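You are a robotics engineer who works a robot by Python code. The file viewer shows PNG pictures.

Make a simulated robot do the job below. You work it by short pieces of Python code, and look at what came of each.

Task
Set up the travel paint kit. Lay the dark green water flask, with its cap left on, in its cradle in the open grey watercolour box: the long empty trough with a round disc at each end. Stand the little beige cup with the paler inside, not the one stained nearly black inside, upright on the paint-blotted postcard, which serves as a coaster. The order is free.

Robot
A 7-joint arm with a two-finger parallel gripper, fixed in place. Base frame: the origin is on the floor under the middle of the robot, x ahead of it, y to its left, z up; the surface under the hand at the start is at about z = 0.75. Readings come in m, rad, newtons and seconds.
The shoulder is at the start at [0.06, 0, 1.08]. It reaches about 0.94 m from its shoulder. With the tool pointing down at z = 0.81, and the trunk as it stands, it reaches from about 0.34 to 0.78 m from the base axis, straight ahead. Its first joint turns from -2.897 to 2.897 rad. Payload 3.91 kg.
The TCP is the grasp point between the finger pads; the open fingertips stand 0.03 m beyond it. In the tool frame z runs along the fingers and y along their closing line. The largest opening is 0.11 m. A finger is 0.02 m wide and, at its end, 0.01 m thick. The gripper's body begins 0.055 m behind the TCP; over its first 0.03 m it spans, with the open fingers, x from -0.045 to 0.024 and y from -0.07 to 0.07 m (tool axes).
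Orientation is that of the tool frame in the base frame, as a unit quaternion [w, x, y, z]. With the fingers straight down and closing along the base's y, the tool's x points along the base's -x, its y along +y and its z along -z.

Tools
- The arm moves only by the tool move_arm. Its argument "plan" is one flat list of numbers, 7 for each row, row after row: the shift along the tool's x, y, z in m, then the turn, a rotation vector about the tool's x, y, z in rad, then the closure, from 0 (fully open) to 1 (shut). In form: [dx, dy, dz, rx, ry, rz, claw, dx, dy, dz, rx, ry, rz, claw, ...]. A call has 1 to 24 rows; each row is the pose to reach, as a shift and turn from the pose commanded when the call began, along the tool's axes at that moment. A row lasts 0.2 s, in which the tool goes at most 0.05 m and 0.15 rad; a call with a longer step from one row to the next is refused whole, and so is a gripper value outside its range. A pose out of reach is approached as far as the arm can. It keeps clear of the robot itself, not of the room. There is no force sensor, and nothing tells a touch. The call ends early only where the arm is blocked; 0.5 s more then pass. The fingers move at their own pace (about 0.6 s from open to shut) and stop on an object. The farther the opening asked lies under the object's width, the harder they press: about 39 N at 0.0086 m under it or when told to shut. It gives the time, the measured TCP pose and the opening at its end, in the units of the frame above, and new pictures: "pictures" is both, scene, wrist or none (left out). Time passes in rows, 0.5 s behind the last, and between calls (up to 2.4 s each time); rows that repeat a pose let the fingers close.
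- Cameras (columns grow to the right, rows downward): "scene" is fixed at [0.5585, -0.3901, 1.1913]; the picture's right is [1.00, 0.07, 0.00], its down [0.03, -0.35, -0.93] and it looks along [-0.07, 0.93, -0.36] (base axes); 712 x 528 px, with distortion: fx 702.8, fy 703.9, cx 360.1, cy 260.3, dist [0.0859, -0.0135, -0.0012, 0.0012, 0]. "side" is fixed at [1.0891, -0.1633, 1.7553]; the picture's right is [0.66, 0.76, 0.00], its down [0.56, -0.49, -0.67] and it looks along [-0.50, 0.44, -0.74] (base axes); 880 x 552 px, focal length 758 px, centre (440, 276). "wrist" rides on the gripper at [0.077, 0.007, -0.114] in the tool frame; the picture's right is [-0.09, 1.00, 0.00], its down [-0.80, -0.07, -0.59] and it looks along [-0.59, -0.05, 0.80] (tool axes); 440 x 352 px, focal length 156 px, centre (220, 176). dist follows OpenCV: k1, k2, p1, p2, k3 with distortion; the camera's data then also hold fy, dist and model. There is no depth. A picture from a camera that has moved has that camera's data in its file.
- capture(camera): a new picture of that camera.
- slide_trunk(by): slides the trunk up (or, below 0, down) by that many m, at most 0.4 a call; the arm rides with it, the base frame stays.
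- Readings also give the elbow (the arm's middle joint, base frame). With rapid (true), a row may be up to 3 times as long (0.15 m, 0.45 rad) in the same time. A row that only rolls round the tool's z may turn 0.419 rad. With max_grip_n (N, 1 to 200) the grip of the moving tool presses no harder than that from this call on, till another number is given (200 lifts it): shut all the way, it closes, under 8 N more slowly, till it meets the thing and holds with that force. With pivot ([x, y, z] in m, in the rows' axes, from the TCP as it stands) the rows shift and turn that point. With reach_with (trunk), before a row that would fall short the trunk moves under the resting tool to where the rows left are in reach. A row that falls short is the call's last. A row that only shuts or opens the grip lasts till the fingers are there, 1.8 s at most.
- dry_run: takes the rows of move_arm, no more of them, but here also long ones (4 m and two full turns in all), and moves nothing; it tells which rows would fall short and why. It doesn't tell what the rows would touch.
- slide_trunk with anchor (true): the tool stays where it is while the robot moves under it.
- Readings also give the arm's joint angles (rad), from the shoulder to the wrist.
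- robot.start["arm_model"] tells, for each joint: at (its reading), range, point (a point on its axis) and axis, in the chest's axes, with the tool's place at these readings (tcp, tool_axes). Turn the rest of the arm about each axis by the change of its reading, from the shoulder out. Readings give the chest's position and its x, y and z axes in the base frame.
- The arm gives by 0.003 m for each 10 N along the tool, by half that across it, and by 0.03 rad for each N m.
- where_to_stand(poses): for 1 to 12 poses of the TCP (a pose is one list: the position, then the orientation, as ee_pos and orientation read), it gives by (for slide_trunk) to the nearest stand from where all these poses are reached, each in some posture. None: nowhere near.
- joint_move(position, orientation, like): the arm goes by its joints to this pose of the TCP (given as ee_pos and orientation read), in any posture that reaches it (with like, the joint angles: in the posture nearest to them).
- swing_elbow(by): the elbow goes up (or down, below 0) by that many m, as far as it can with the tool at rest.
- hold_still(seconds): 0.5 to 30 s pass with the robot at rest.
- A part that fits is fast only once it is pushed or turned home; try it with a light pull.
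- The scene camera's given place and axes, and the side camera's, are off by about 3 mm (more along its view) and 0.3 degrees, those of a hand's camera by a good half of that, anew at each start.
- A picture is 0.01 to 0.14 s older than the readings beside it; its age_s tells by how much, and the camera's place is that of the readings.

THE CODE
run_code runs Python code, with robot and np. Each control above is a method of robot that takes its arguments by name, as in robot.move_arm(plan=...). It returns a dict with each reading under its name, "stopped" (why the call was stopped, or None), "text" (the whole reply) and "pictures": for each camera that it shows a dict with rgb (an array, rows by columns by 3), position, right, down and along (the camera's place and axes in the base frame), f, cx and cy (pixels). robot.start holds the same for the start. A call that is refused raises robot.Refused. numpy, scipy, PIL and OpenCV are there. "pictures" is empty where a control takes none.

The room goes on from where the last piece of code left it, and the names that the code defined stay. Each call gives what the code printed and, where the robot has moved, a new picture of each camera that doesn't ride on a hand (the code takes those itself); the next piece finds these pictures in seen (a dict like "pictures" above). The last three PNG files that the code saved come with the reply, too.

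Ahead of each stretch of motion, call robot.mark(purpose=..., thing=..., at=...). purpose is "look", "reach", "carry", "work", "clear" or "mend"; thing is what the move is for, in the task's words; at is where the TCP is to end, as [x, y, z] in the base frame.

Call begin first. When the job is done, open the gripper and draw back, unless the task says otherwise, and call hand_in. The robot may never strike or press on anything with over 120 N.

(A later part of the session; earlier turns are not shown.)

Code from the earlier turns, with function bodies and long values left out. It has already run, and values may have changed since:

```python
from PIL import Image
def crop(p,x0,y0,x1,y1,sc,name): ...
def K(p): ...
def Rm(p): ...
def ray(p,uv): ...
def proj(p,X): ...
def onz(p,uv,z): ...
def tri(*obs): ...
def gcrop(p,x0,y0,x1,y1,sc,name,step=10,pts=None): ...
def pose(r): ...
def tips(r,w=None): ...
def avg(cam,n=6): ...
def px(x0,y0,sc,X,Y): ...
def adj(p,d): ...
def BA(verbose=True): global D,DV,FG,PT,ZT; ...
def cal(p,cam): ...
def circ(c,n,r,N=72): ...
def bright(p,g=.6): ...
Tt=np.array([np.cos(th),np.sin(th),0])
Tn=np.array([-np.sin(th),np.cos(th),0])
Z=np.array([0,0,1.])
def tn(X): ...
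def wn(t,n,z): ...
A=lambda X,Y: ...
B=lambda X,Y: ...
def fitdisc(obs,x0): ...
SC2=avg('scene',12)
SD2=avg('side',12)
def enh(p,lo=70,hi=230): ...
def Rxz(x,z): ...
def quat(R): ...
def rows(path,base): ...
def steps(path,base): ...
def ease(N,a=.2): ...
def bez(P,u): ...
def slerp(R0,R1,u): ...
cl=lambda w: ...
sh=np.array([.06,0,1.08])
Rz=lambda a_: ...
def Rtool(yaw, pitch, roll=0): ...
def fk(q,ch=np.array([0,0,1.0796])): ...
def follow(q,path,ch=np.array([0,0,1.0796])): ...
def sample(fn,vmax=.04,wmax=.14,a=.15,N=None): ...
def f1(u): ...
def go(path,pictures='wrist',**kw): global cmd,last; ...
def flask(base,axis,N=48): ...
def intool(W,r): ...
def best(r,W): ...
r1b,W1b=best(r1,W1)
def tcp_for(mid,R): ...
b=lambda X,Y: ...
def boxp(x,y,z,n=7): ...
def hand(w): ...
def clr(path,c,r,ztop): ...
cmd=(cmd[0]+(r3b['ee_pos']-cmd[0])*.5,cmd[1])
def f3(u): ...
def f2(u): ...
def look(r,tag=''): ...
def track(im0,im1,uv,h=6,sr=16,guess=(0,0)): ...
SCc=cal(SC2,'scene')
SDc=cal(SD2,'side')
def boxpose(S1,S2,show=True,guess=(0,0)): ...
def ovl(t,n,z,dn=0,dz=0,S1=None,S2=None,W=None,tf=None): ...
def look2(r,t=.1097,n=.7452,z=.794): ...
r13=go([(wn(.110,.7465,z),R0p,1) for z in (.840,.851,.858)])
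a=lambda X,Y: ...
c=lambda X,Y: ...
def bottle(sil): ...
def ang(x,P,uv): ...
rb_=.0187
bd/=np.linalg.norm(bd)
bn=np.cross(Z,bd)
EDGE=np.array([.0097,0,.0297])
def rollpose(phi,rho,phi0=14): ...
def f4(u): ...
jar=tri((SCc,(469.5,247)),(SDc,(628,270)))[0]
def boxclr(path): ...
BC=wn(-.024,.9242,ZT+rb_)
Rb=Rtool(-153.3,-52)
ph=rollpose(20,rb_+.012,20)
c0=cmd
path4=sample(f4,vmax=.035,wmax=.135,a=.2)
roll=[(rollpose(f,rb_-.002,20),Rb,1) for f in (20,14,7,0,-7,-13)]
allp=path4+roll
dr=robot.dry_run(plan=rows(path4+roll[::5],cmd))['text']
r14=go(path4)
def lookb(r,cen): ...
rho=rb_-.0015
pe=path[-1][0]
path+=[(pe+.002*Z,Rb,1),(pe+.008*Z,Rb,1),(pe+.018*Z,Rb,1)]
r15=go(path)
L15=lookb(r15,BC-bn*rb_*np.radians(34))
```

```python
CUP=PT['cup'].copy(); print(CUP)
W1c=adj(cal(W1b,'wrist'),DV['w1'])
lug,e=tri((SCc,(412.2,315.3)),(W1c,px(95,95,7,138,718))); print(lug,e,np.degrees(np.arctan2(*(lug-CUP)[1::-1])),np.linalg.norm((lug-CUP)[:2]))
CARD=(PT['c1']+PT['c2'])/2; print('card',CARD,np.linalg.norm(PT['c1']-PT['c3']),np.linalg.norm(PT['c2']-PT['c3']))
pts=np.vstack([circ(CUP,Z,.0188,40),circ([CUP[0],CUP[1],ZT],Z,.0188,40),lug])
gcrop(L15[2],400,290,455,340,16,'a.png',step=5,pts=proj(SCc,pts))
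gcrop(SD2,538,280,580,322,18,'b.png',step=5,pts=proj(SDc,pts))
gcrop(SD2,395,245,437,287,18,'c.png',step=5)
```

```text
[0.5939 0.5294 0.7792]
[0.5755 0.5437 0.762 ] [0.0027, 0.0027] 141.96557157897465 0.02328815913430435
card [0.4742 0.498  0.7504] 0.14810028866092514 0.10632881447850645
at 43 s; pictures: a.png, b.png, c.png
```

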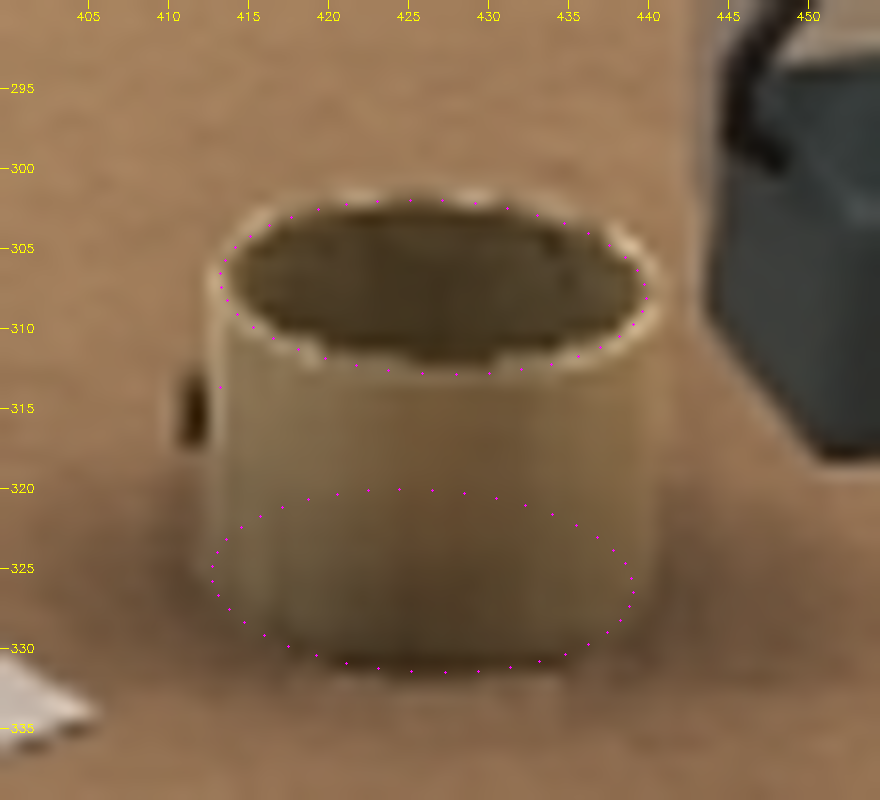

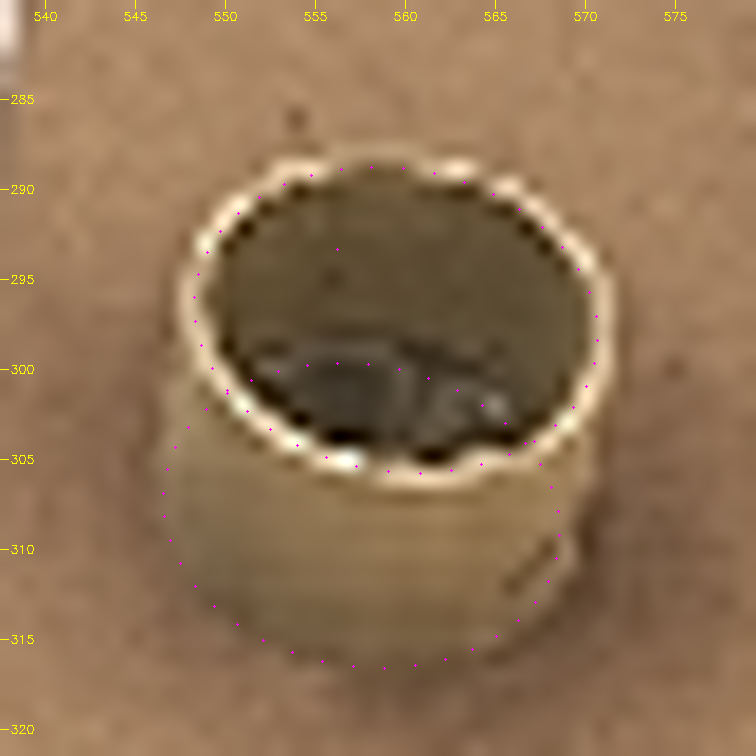

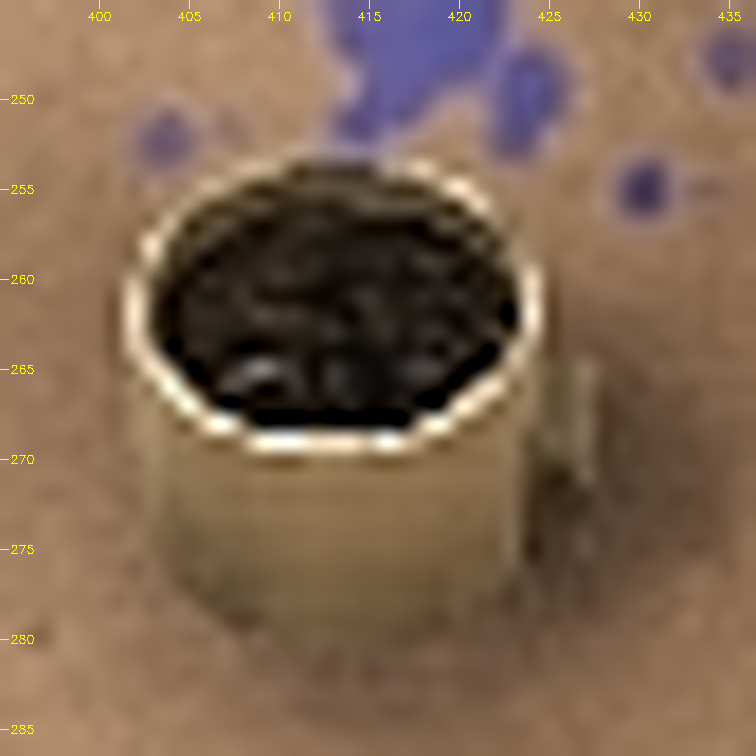

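```python
Rc=Rtool(-176,-22); GP=np.array([0,0,.02])
pc=np.array([CUP[0],CUP[1],.770])-Rc@GP
pch=pc+.035*Z; c0=cmd
def f5(u):
    v=np.clip(u/.9,0,1); v=v*v*(3-2*v)*.4+.6*v
    return bez([c0[0],c0[0]+[-.025,-.01,.04],[.63,.49,.88],pch+[0,0,.035],pch],u),Rtool(-153.3+(-176+153.3)*v,-52+30*v),cl(.068) if u>.2 else 1
path5=sample(f5,vmax=.03,wmax=.12,a=.25); print(len(path5),steps(path5,cmd).max(0))
allp=path5+[(pc,Rc,cl(.068))]
cs=[boxclr(allp),clr(allp,wn(-.04,.8516,0),.034,.795),clr(allp,jar,.042,jar[2]),clr(allp,CUP,.02,.78)]
for x in cs: print(x.round(3))
print([round(np.linalg.norm(p-.205*R[:,2]-sh),3) for p,R,_ in allp])
dr=robot.dry_run(plan=rows(allp,cmd))['text']; print(dr)
assert 'every row' in dr and min(x.min() for x in cs[:3])>.018
robot.mark(purpose='reach',thing='little beige cup with the paler inside',at=[float(v) for v in pc])
r16=go(path5)
def lookc(r,cup):
    W=avg('wrist',4); rb,Wb=best(r,W); S1=avg('scene',4); S2=avg('side',4); p,R=pose(rb)
    print('grip point',p+R@GP,'err',p-cmd[0])
    cup=cup(p,R) if callable(cup) else cup
    pts=np.vstack([tips(rb),circ(cup,Z,.0188,30),circ(cup-.0288*Z,Z,.0188,30)])
    u,v=proj(SCc,cup)[0].astype(int); gcrop(bright(S1,.8),u-60,v-65,u+60,v+45,8,'a.png',pts=proj(SCc,pts))
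    u,v=proj(SDc,cup)[0].astype(int); gcrop(bright(S2,.8),u-55,v-55,u+55,v+45,8,'b.png',pts=proj(SDc,pts))
    gcrop(Wb,140,80,300,205,6,'c.png',pts=proj(cal(Wb,'wrist'),pts))
    return rb,Wb,S1,S2
L16=lookc(r16,CUP)
```

```text
12 [0.0224 0.0758]
[0.046 0.055 0.044 0.058 0.072 0.074 0.072 0.068 0.062 0.051 0.039 0.03
 0.   ]
[0.024 0.024 0.032 0.037 0.04  0.041 0.045 0.053 0.062 0.072 0.077 0.077
 0.077]
[0.07  0.07  0.069 0.058 0.045 0.033 0.023 0.017 0.017 0.02  0.022 0.022
 0.022]
[0.093 0.096 0.1   0.1   0.086 0.073 0.062 0.052 0.044 0.034 0.025 0.019
 0.014]
[np.float64(0.689), np.float64(0.682), np.float64(0.674), np.float64(0.669), np.float64(0.666), np.float64(0.666), np.float64(0.668), np.float64(0.673), np.float64(0.679), np.float64(0.688), np.float64(0.693), np.float64(0.693), np.float64(0.698)]
every row is in reach
Traceback (most recent call last):
  File "code46", line 13, in <module>
    assert 'every row' in dr and min(x.min() for x in cs[:3])>.018
           ^^^^^^^^^^^^^^^^^^^^^^^^^^^^^^^^^^^^^^^^^^^^^^^^^^^^^^^
AssertionError
at 43 s; pictures: scene, side
```

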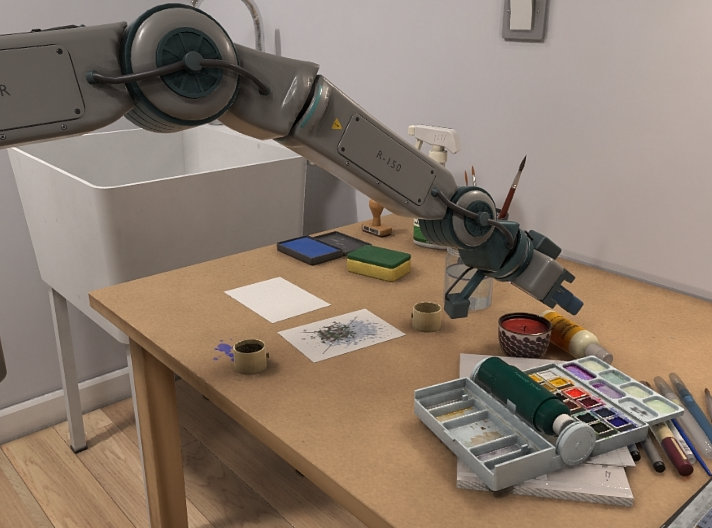

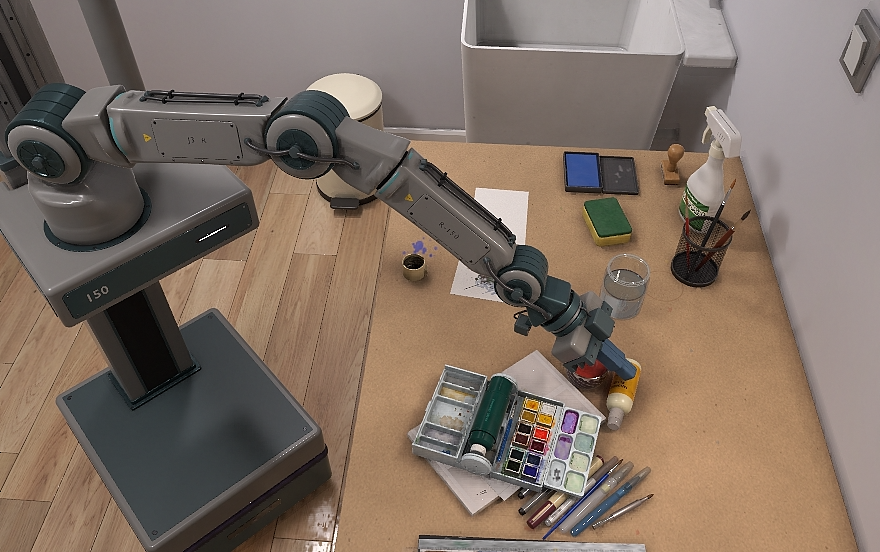

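```python
def f5(u):
    v=np.clip(u/.9,0,1); v=v*v*(3-2*v)*.4+.6*v
    return bez([c0[0],c0[0]+[-.025,-.015,.04],[.61,.455,.88],pch+[-.01,-.005,.035],pch],u),Rtool(-153.3+(-176+153.3)*v,-52+30*v),cl(.068) if u>.2 else 1
path5=sample(f5,vmax=.03,wmax=.12,a=.25)
cs=[boxclr(path5),clr(path5,wn(-.04,.8516,0),.034,.795),clr(path5,jar,.042,jar[2])]
print([x.min() for x in cs]); assert min(x.min() for x in cs)>.02
robot.mark(purpose='reach',thing='little beige cup with the paler inside',at=[float(v) for v in pc])
r16=go(path5)
def lookc(r,cup):
    W=avg('wrist',4); rb,Wb=best(r,W); S1=avg('scene',4); S2=avg('side',4); p,R=pose(rb)
    print('grip point',p+R@GP,'err',p-cmd[0])
    cup=cup(p,R) if callable(cup) else cup
    pts=np.vstack([tips(rb),circ(cup,Z,.0188,30),circ(cup-.0288*Z,Z,.0188,30)])
    u,v=proj(SCc,cup)[0].astype(int); gcrop(bright(S1,.8),u-60,v-65,u+60,v+45,8,'a.png',pts=proj(SCc,pts))
    u,v=proj(SDc,cup)[0].astype(int); gcrop(bright(S2,.8),u-55,v-55,u+55,v+45,8,'b.png',pts=proj(SDc,pts))
    gcrop(Wb,140,80,300,205,6,'c.png',pts=proj(cal(Wb,'wrist'),pts))
    return rb,Wb,S1,S2
L16=lookc(r16,CUP)
```

```text
[np.float64(0.029982095520173058), np.float64(0.02336338669486686), np.float64(0.02242911123805124)]
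clock: 46.2
ee_pos: [0.5883, 0.5294, 0.8217]
orientation: [0.19, -0.034, 0.981, 0.006]
width: 0.068
joint angles: [-1.033, 1.295, -0.445, 0.859, 0.192, 0.766, 0.766]
elbow: [0.2649, 0.3143, 1.1537]
joints allow a turn about the tool's z of: [2.443, -4.189]
trunk travel left (down, up): [-0.525, 0.085]
chest position: [0.0003, 0.0004, 1.0812]
chest axes: [[1.0, 0.0, 0.0], [0.0, 1.0, -0.0003], [0.0, 0.0003, 1.0]]
stopped None err [ 0.0019  0.0005 -0.0018] [-0.0012  0.0013 -0.0007]
sources [-0.0003  0.0003 -0.0004] [0.0003 0.0009 0.0012] [-0.     -0.001  -0.0008]
grip point [0.5961 0.5296 0.8036] err [ 0.0022  0.0002 -0.0014]
at 46 s; pictures: scene, side, a.png, b.png, c.png
```

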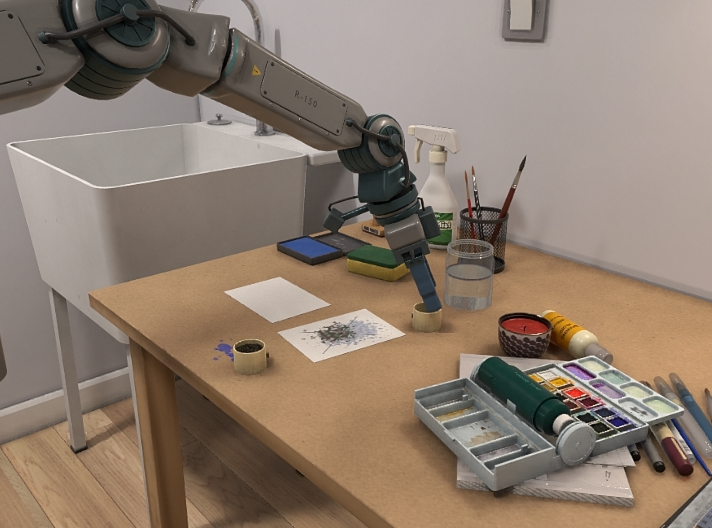

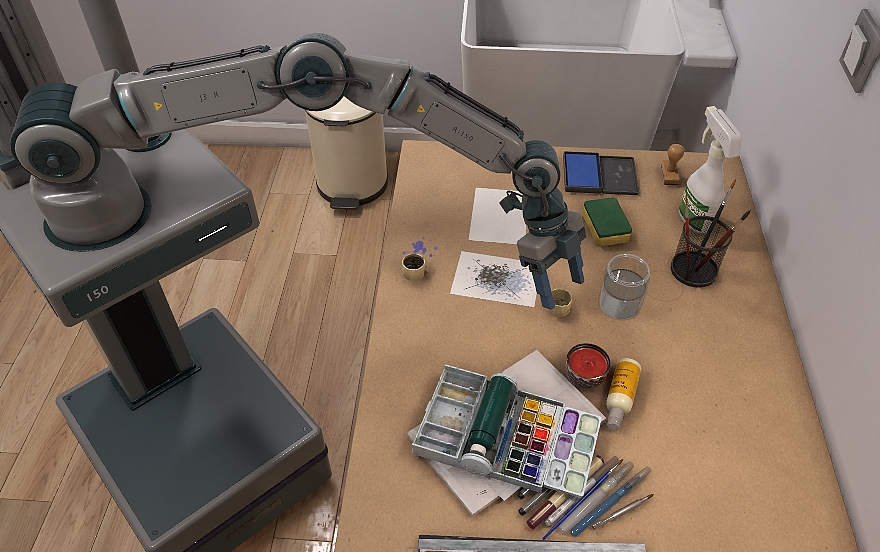

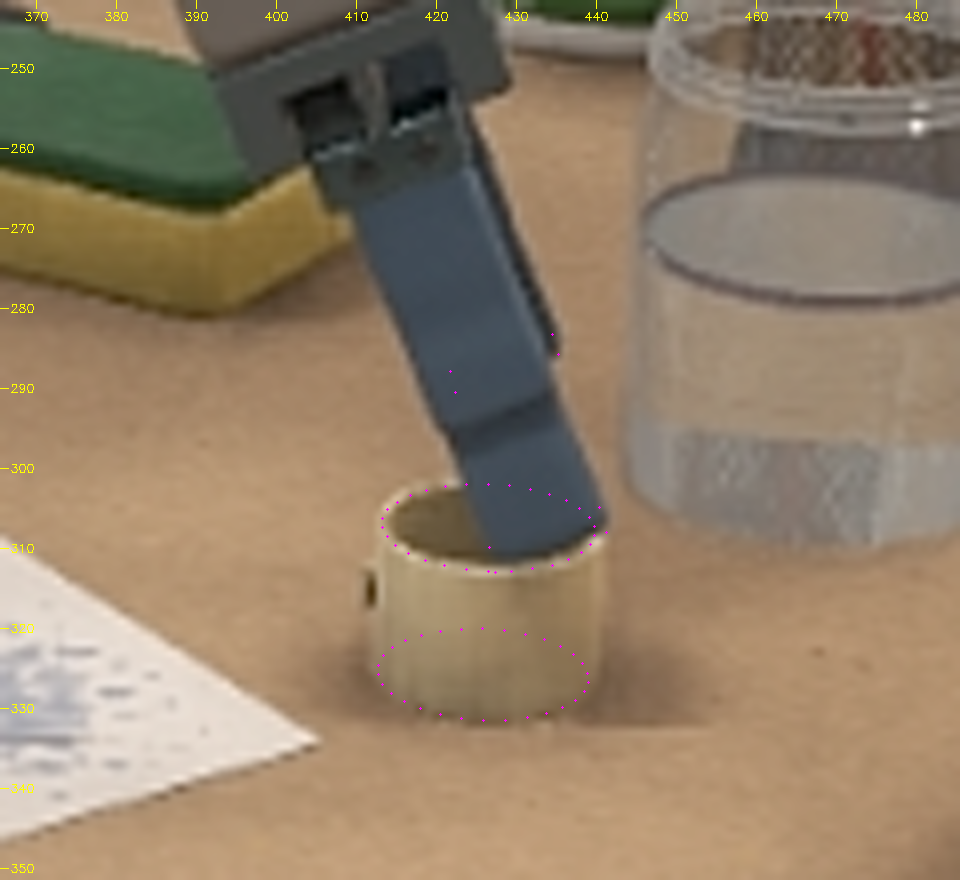

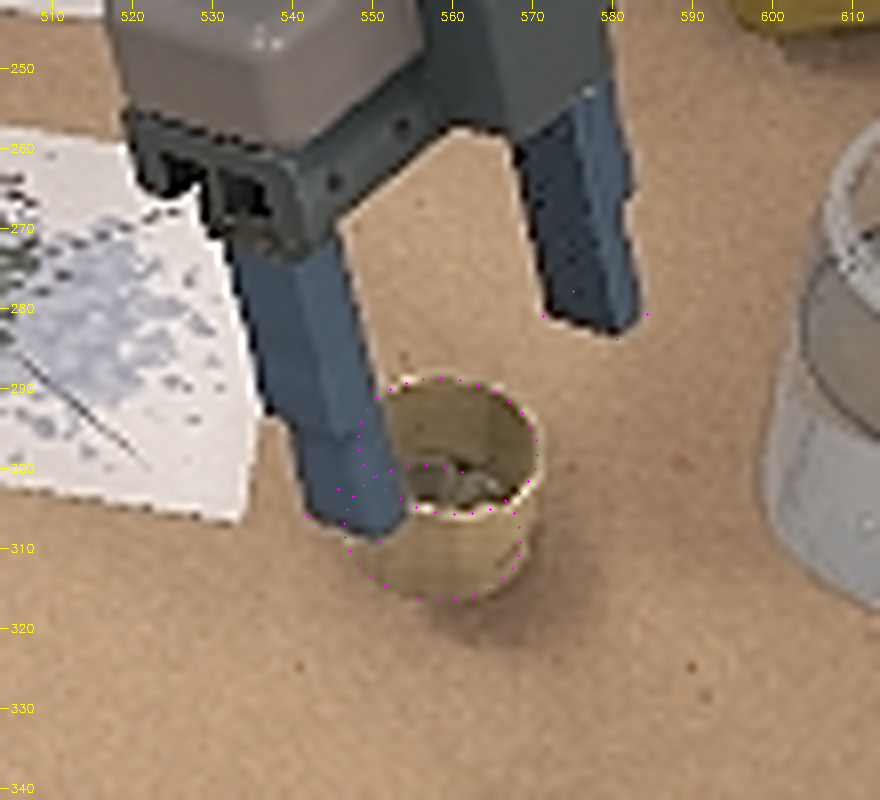

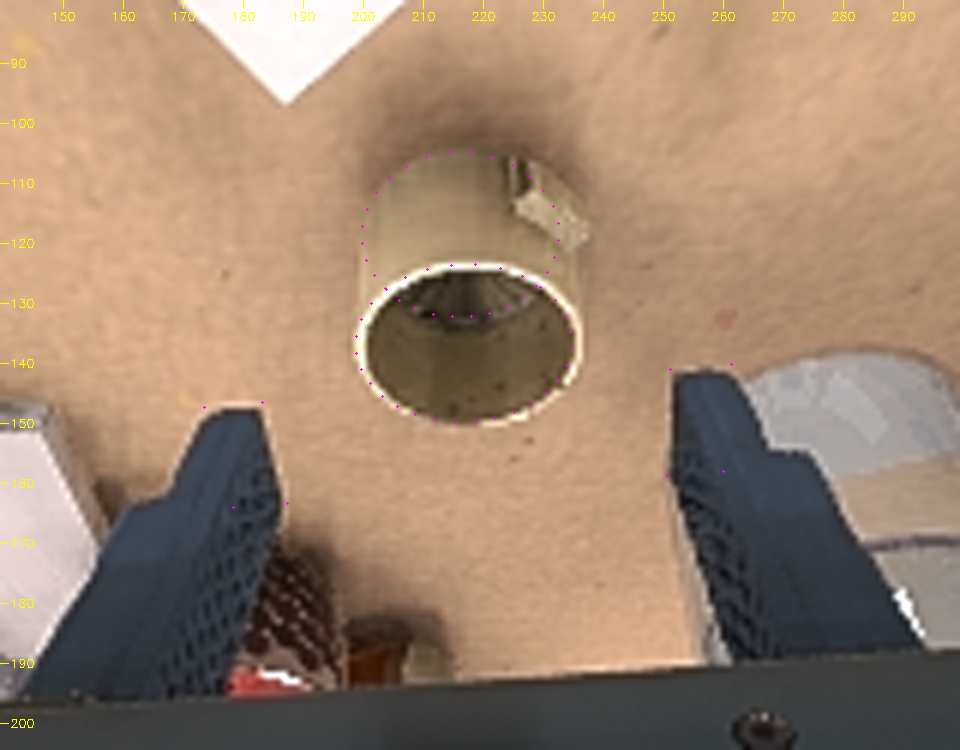

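```python
Wc=cal(L16[1],'wrist')
for z in(.764,.768):
    q=onz(Wc,(237.7,118.8),z)-CUP; print('lug corner: toward camera, along closing line',q@np.array([np.cos(np.radians(184)),np.sin(np.radians(184)),0]),q@Rc[:,1])
pc2=pc+np.array([-.0005,.0003,.001]); c0=cmd
path=[(c0[0]+(pc2-c0[0])*u,Rc,cl(.068)) for u in (.2,.52,.82,1,1)]
path+=[(pc2,Rc,cl(.034)),(pc2,Rc,cl(.034))]+[(pc2+h*Z,Rc,cl(.034)) for h in (.004,.012,.02)]
robot.mark(purpose='reach',thing='little beige cup with the paler inside',at=[float(v) for v in pc2])
r17=go(path[:7]); rb17,_=best(r17,r17['pictures']['wrist']); p17,R17=pose(rb17)
CT_=R17.T@(CUP-p17); CT_[1]=0; print('cup rim in tool',CT_)
assert .034<r17['width']<.042
ptar=np.array([CARD[0],CARD[1],CUP[2]+.0005])-Rc@CT_
robot.mark(purpose='carry',thing='little beige cup with the paler inside',at=[float(v) for v in ptar])
r18=go(path[7:])
L18=lookc(r18,lambda p,R:p+R@CT_)
```

```text
lug corner: toward camera, along closing line 0.009890921597436073 0.023085055449509558
lug corner: toward camera, along closing line 0.013109335565346637 0.022645153688667662
clock: 48.2
ee_pos: [0.5875, 0.529, 0.7866]
orientation: [0.191, -0.036, 0.981, 0.006]
width: 0.0386
joint angles: [-1.028, 1.358, -0.44, 0.829, 0.192, 0.735, 0.782]
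elbow: [0.2685, 0.3156, 1.1297]
joints allow a turn about the tool's z of: [2.443, -4.189]
trunk travel left (down, up): [-0.525, 0.085]
chest position: [0.0004, 0.0003, 1.0812]
chest axes: [[1.0, 0.0, -0.0001], [0.0, 1.0, -0.0003], [0.0001, 0.0003, 1.0]]
stopped None err [ 0.0016 -0.0002 -0.0029] [-0.0019 -0.0007  0.0032]
sources [ 0.0005 -0.     -0.0004] [0.0007 0.0007 0.0015] [-0.0009 -0.0006 -0.001 ]
cup rim in tool [-0.0034  0.      0.0098]
clock: 49.2
ee_pos: [0.5866, 0.5284, 0.8087]
orientation: [0.191, -0.036, 0.981, 0.006]
width: 0.0386
joint angles: [-1.033, 1.312, -0.44, 0.864, 0.188, 0.745, 0.771]
elbow: [0.2681, 0.3163, 1.145]
joints allow a turn about the tool's z of: [2.443, -4.189]
trunk travel left (down, up): [-0.525, 0.085]
chest position: [0.0003, 0.0003, 1.0812]
chest axes: [[1.0, 0.0, 0.0], [0.0, 1.0, -0.0002], [0.0, 0.0002, 1.0]]
stopped None err [ 0.0007 -0.0008 -0.0008] [-0.0019 -0.0007  0.0032]
sources [-0.0006  0.0006 -0.0001] [0.0002 0.0005 0.001 ] [ 0.0002 -0.0008 -0.0007]
grip point [0.5947 0.5283 0.7903] err [ 0.0013 -0.0014 -0.0007]
at 49 s; pictures: scene, side, a.png, b.png, c.png
```

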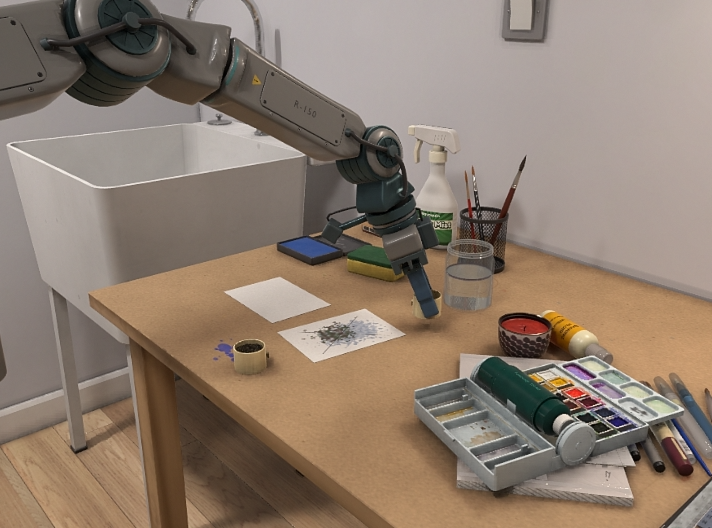

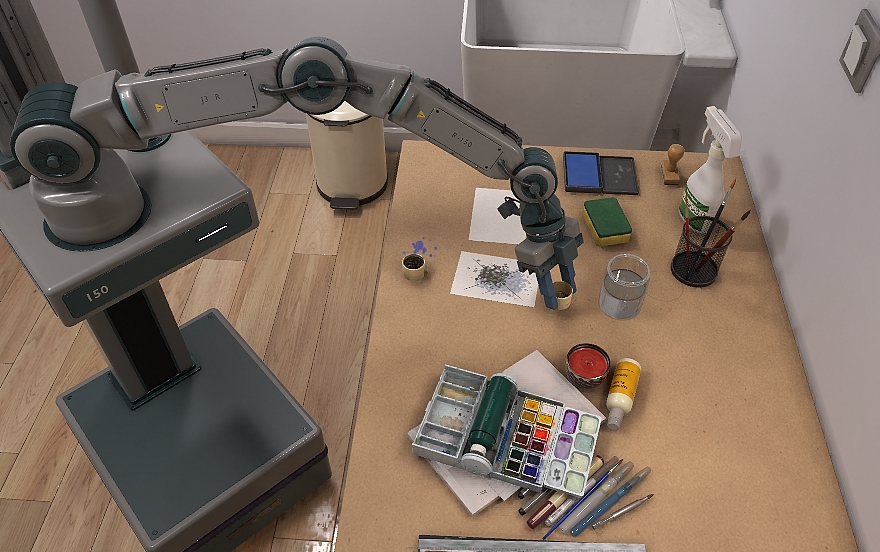

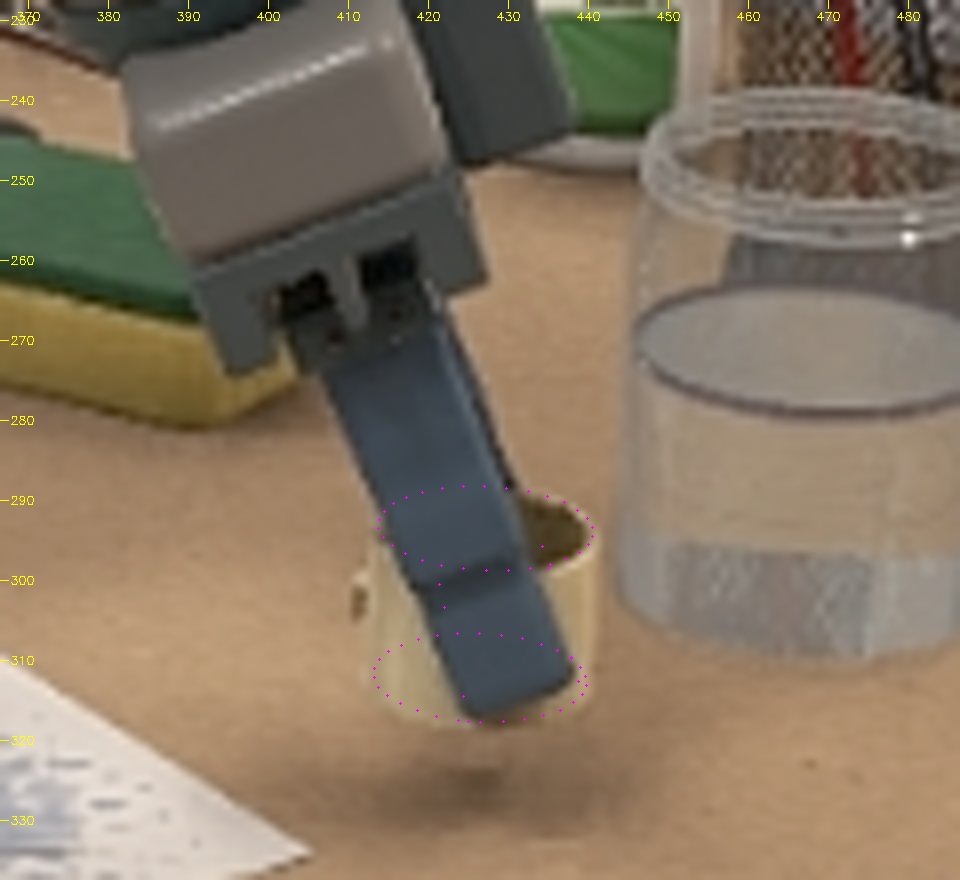

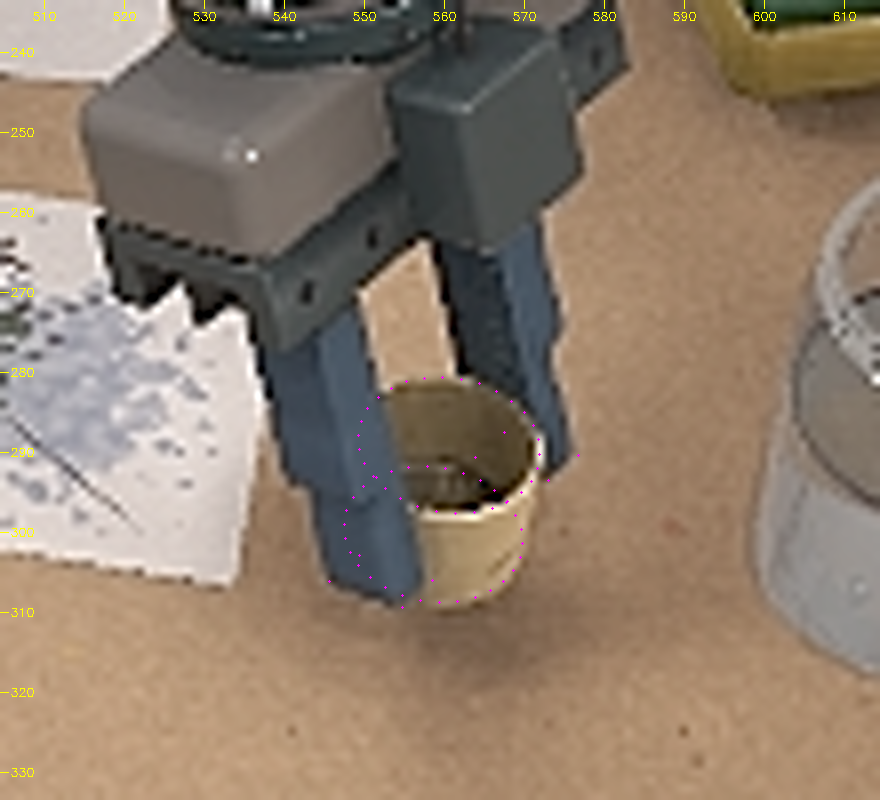

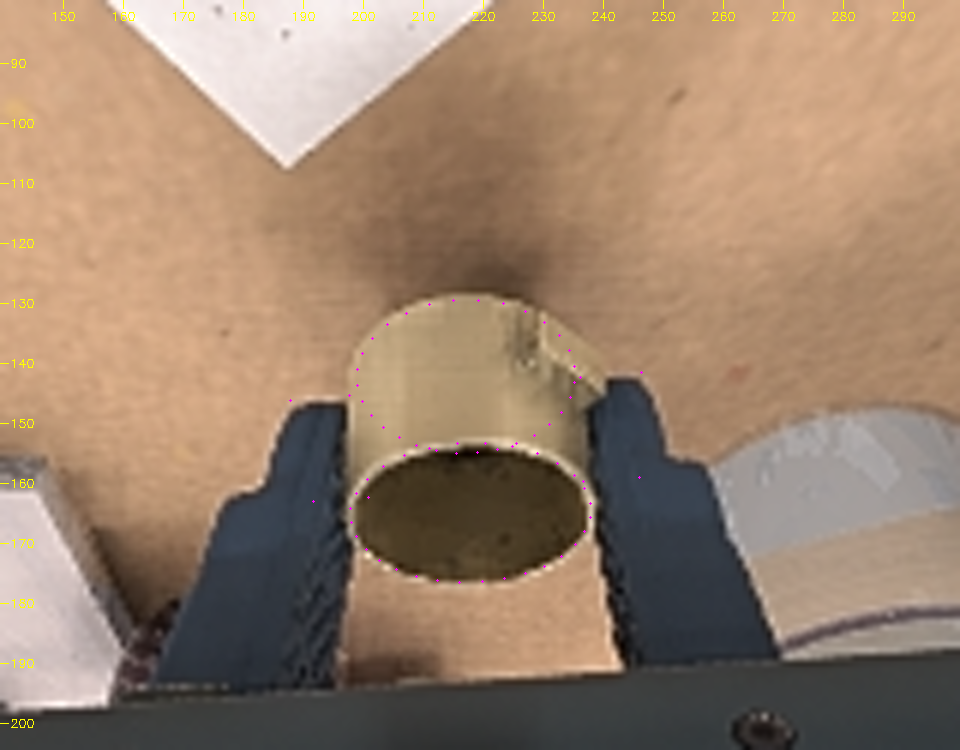

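```python
ptar=np.r_[ptar[:2]-[.001,0],pc2[2]+.0003]; c0=cmd
def f6(u): return bez([c0[0],c0[0]+[-.02,-.005,.018],ptar+[.005,0,.045],ptar+[0,0,.005]],u),Rc,cl(.034)
path6=sample(f6,vmax=.022,a=.3)+[(ptar+.002*Z,Rc,cl(.034)),(ptar,Rc,cl(.034))]
print(len(path6),ptar)
robot.mark(purpose='carry',thing='little beige cup with the paler inside',at=[float(v) for v in ptar])
r19=go(path6)
L19=lookc(r19,lambda p,R:p+R@CT_)
p,R=pose(L19[0]); print('cup bottom',p+R@CT_-.0288*Z)
```

```text
11 [0.4664 0.4975 0.7898]
clock: 51.7
ee_pos: [0.4682, 0.4972, 0.79]
orientation: [0.191, -0.036, 0.981, 0.006]
width: 0.0386
joint angles: [-1.264, 1.119, -0.456, 1.428, 0.192, 0.435, 0.859]
elbow: [0.1835, 0.3367, 1.2147]
joints allow a turn about the tool's z of: [2.793, -4.712]
trunk travel left (down, up): [-0.525, 0.085]
chest position: [0.0004, 0.0004, 1.0812]
chest axes: [[1.0, 0.0, -0.0001], [0.0, 1.0, -0.0004], [0.0001, 0.0004, 1.0]]
stopped None err [ 0.0018 -0.0003  0.0002] [-0.0019 -0.0007  0.0032]
sources [0.0005 0.0007 0.0005] [ 0.0003  0.001  -0.0001] [-0.0006 -0.0013 -0.0002]
grip point [0.4751 0.497  0.771 ] err [ 0.0013 -0.001  -0.0003]
cup bottom [0.4745 0.497  0.7529]
at 52 s; pictures: scene, side, a.png, b.png, c.png
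```

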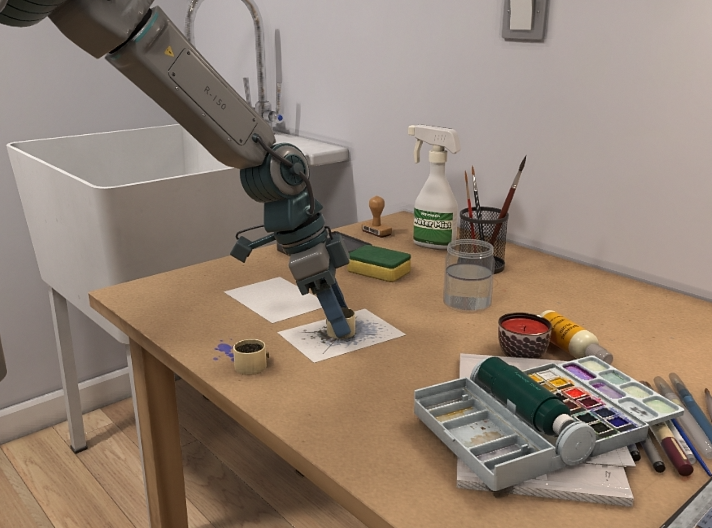

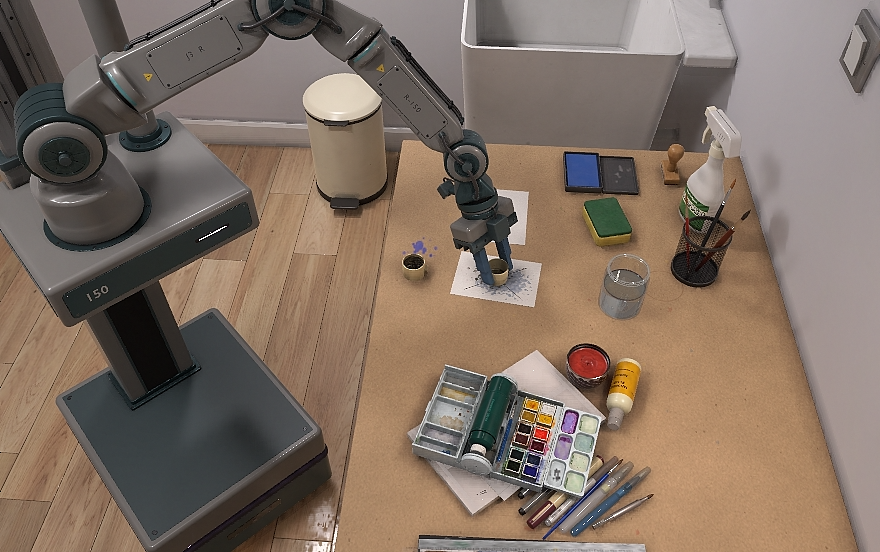

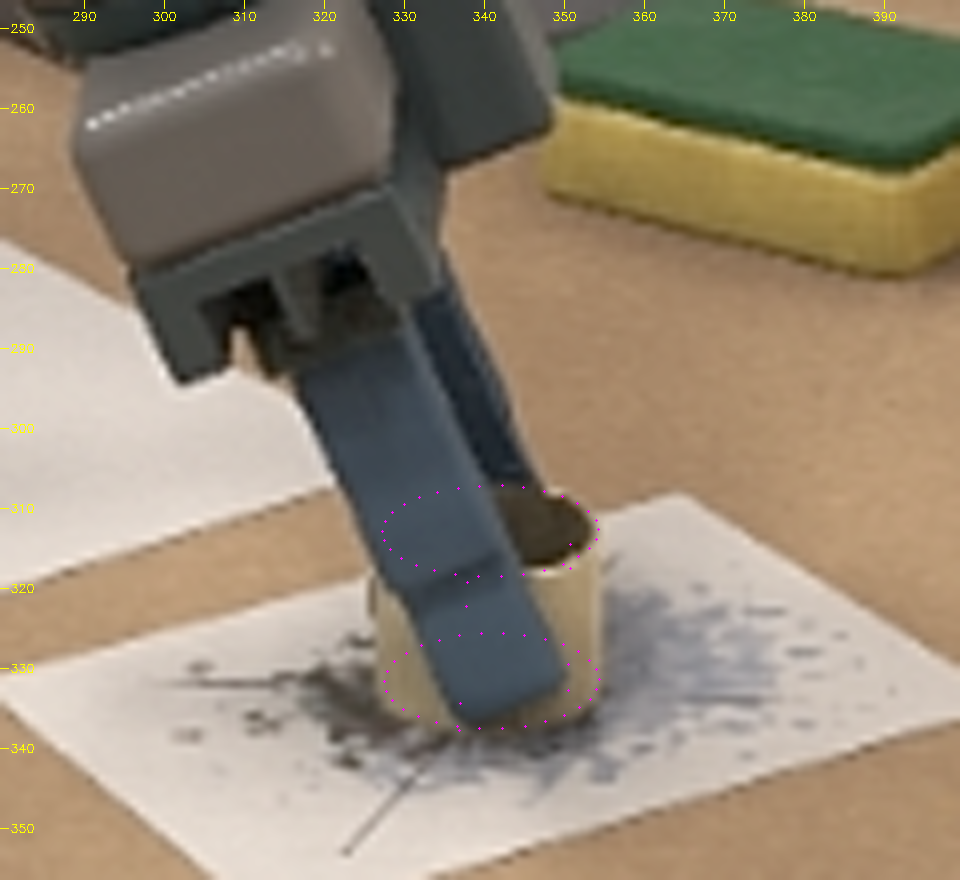

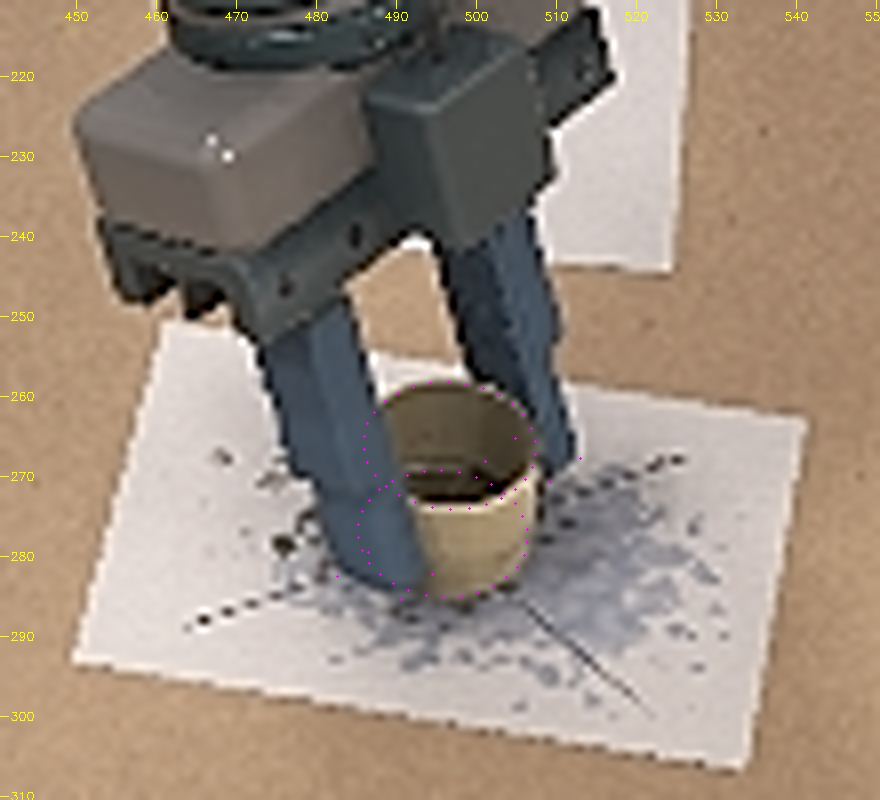

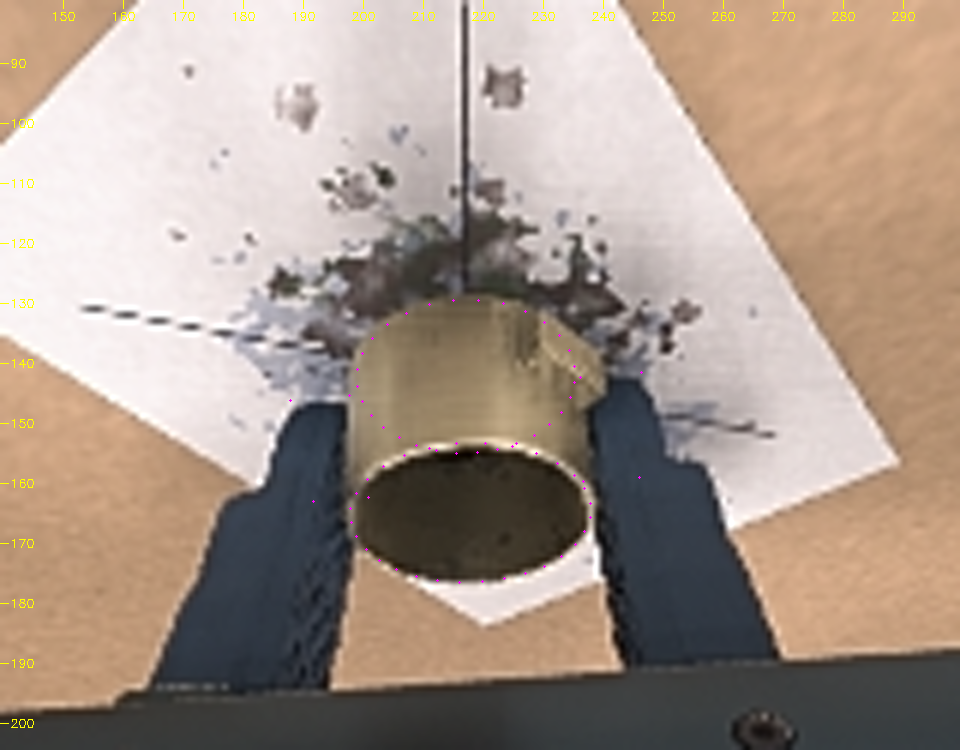

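```python
pl=ptar-.0022*Z
robot.mark(purpose='carry',thing='little beige cup with the paler inside',at=[float(v) for v in pl])
r20=go([(pl,Rc,cl(.034))],pictures='none')
pend=pl+np.array([-.06,-.04,.15])
robot.mark(purpose='clear',thing='little beige cup with the paler inside',at=[float(v) for v in pend])
def f7(u): return bez([pl,pl+[-.005,0,.07],pend],u),Rc,0
path=[(pl,Rc,cl(.07))]+[(p,R,cl(.07) if p[2]<pl[2]+.04 else 0) for p,R,_ in sample(f7,vmax=.033,a=.3)]
r21=go(path)
SF=avg('scene',10);DF=avg('side',10)
tfF=boxpose(SF,DF)
cupF=tri((SCc,track(SC2['rgb'],SF['rgb'],(426.6,312),h=11,sr=12,guess=(-86,6))[0]-[0,4.6]),(SDc,track(SD2['rgb'],DF['rgb'],(559.3,297.3),h=9,sr=10,guess=(-63,-30))[0])); print('cup',cupF,'card',CARD)
gcrop(SF,200,270,712,528,2.5 if False else 3,'a.png',step=50)
gcrop(DF,390,230,680,545,4,'b.png',step=50)
d=lambda A_,B_:np.clip(np.abs(A_['rgb'].astype(int)-B_['rgb']).max(2)*4,0,255).astype(np.uint8)
Image.fromarray(np.hstack([d(SF,SC2),d(DF,SD2)[:528]])).save('c.png')
```

```text
clock: 52.1
ee_pos: [0.4671, 0.4973, 0.7887]
orientation: [0.192, -0.035, 0.981, 0.006]
width: 0.0386
joint angles: [-1.265, 1.122, -0.457, 1.426, 0.192, 0.435, 0.86]
elbow: [0.1806, 0.3336, 1.2151]
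joints allow a turn about the tool's z of: [2.793, -4.712]
trunk travel left (down, up): [-0.525, 0.085]
chest position: [0.0002, 0.0002, 1.0812]
chest axes: [[1.0, 0.0, 0.0001], [0.0, 1.0, -0.0001], [-0.0001, 0.0001, 1.0]]
stopped None err [ 0.0007 -0.0002  0.0011] [-0.0015 -0.0026  0.0012]
clock: 54.3
ee_pos: [0.4065, 0.4575, 0.9383]
orientation: [0.193, -0.036, 0.981, 0.007]
width: 0.1096
joint angles: [-1.449, 0.735, -0.574, 1.745, 0.112, 0.524, 0.881]
elbow: [0.1164, 0.2711, 1.3418]
joints allow a turn about the tool's z of: [2.793, -4.712]
trunk travel left (down, up): [-0.525, 0.085]
chest position: [0.0002, 0.0002, 1.0812]
chest axes: [[1.0, 0.0, 0.0001], [0.0, 1.0, -0.0001], [-0.0001, 0.0001, 1.0]]
stopped None err [ 0.0001 -0.      0.0007] [ 0.0002 -0.0045  0.0035]
30 shift t,n,z [-0.0018 -0.0038  0.    ] turn deg [ 0.0328 -0.0458  0.425 ] median res 0.14520220044761345
cup (array([0.4729, 0.497 , 0.7795]), [0.0001, 0.0001]) card [0.4742 0.498  0.7504]
at 54 s; pictures: scene, side, a.png, b.png, c.png
```

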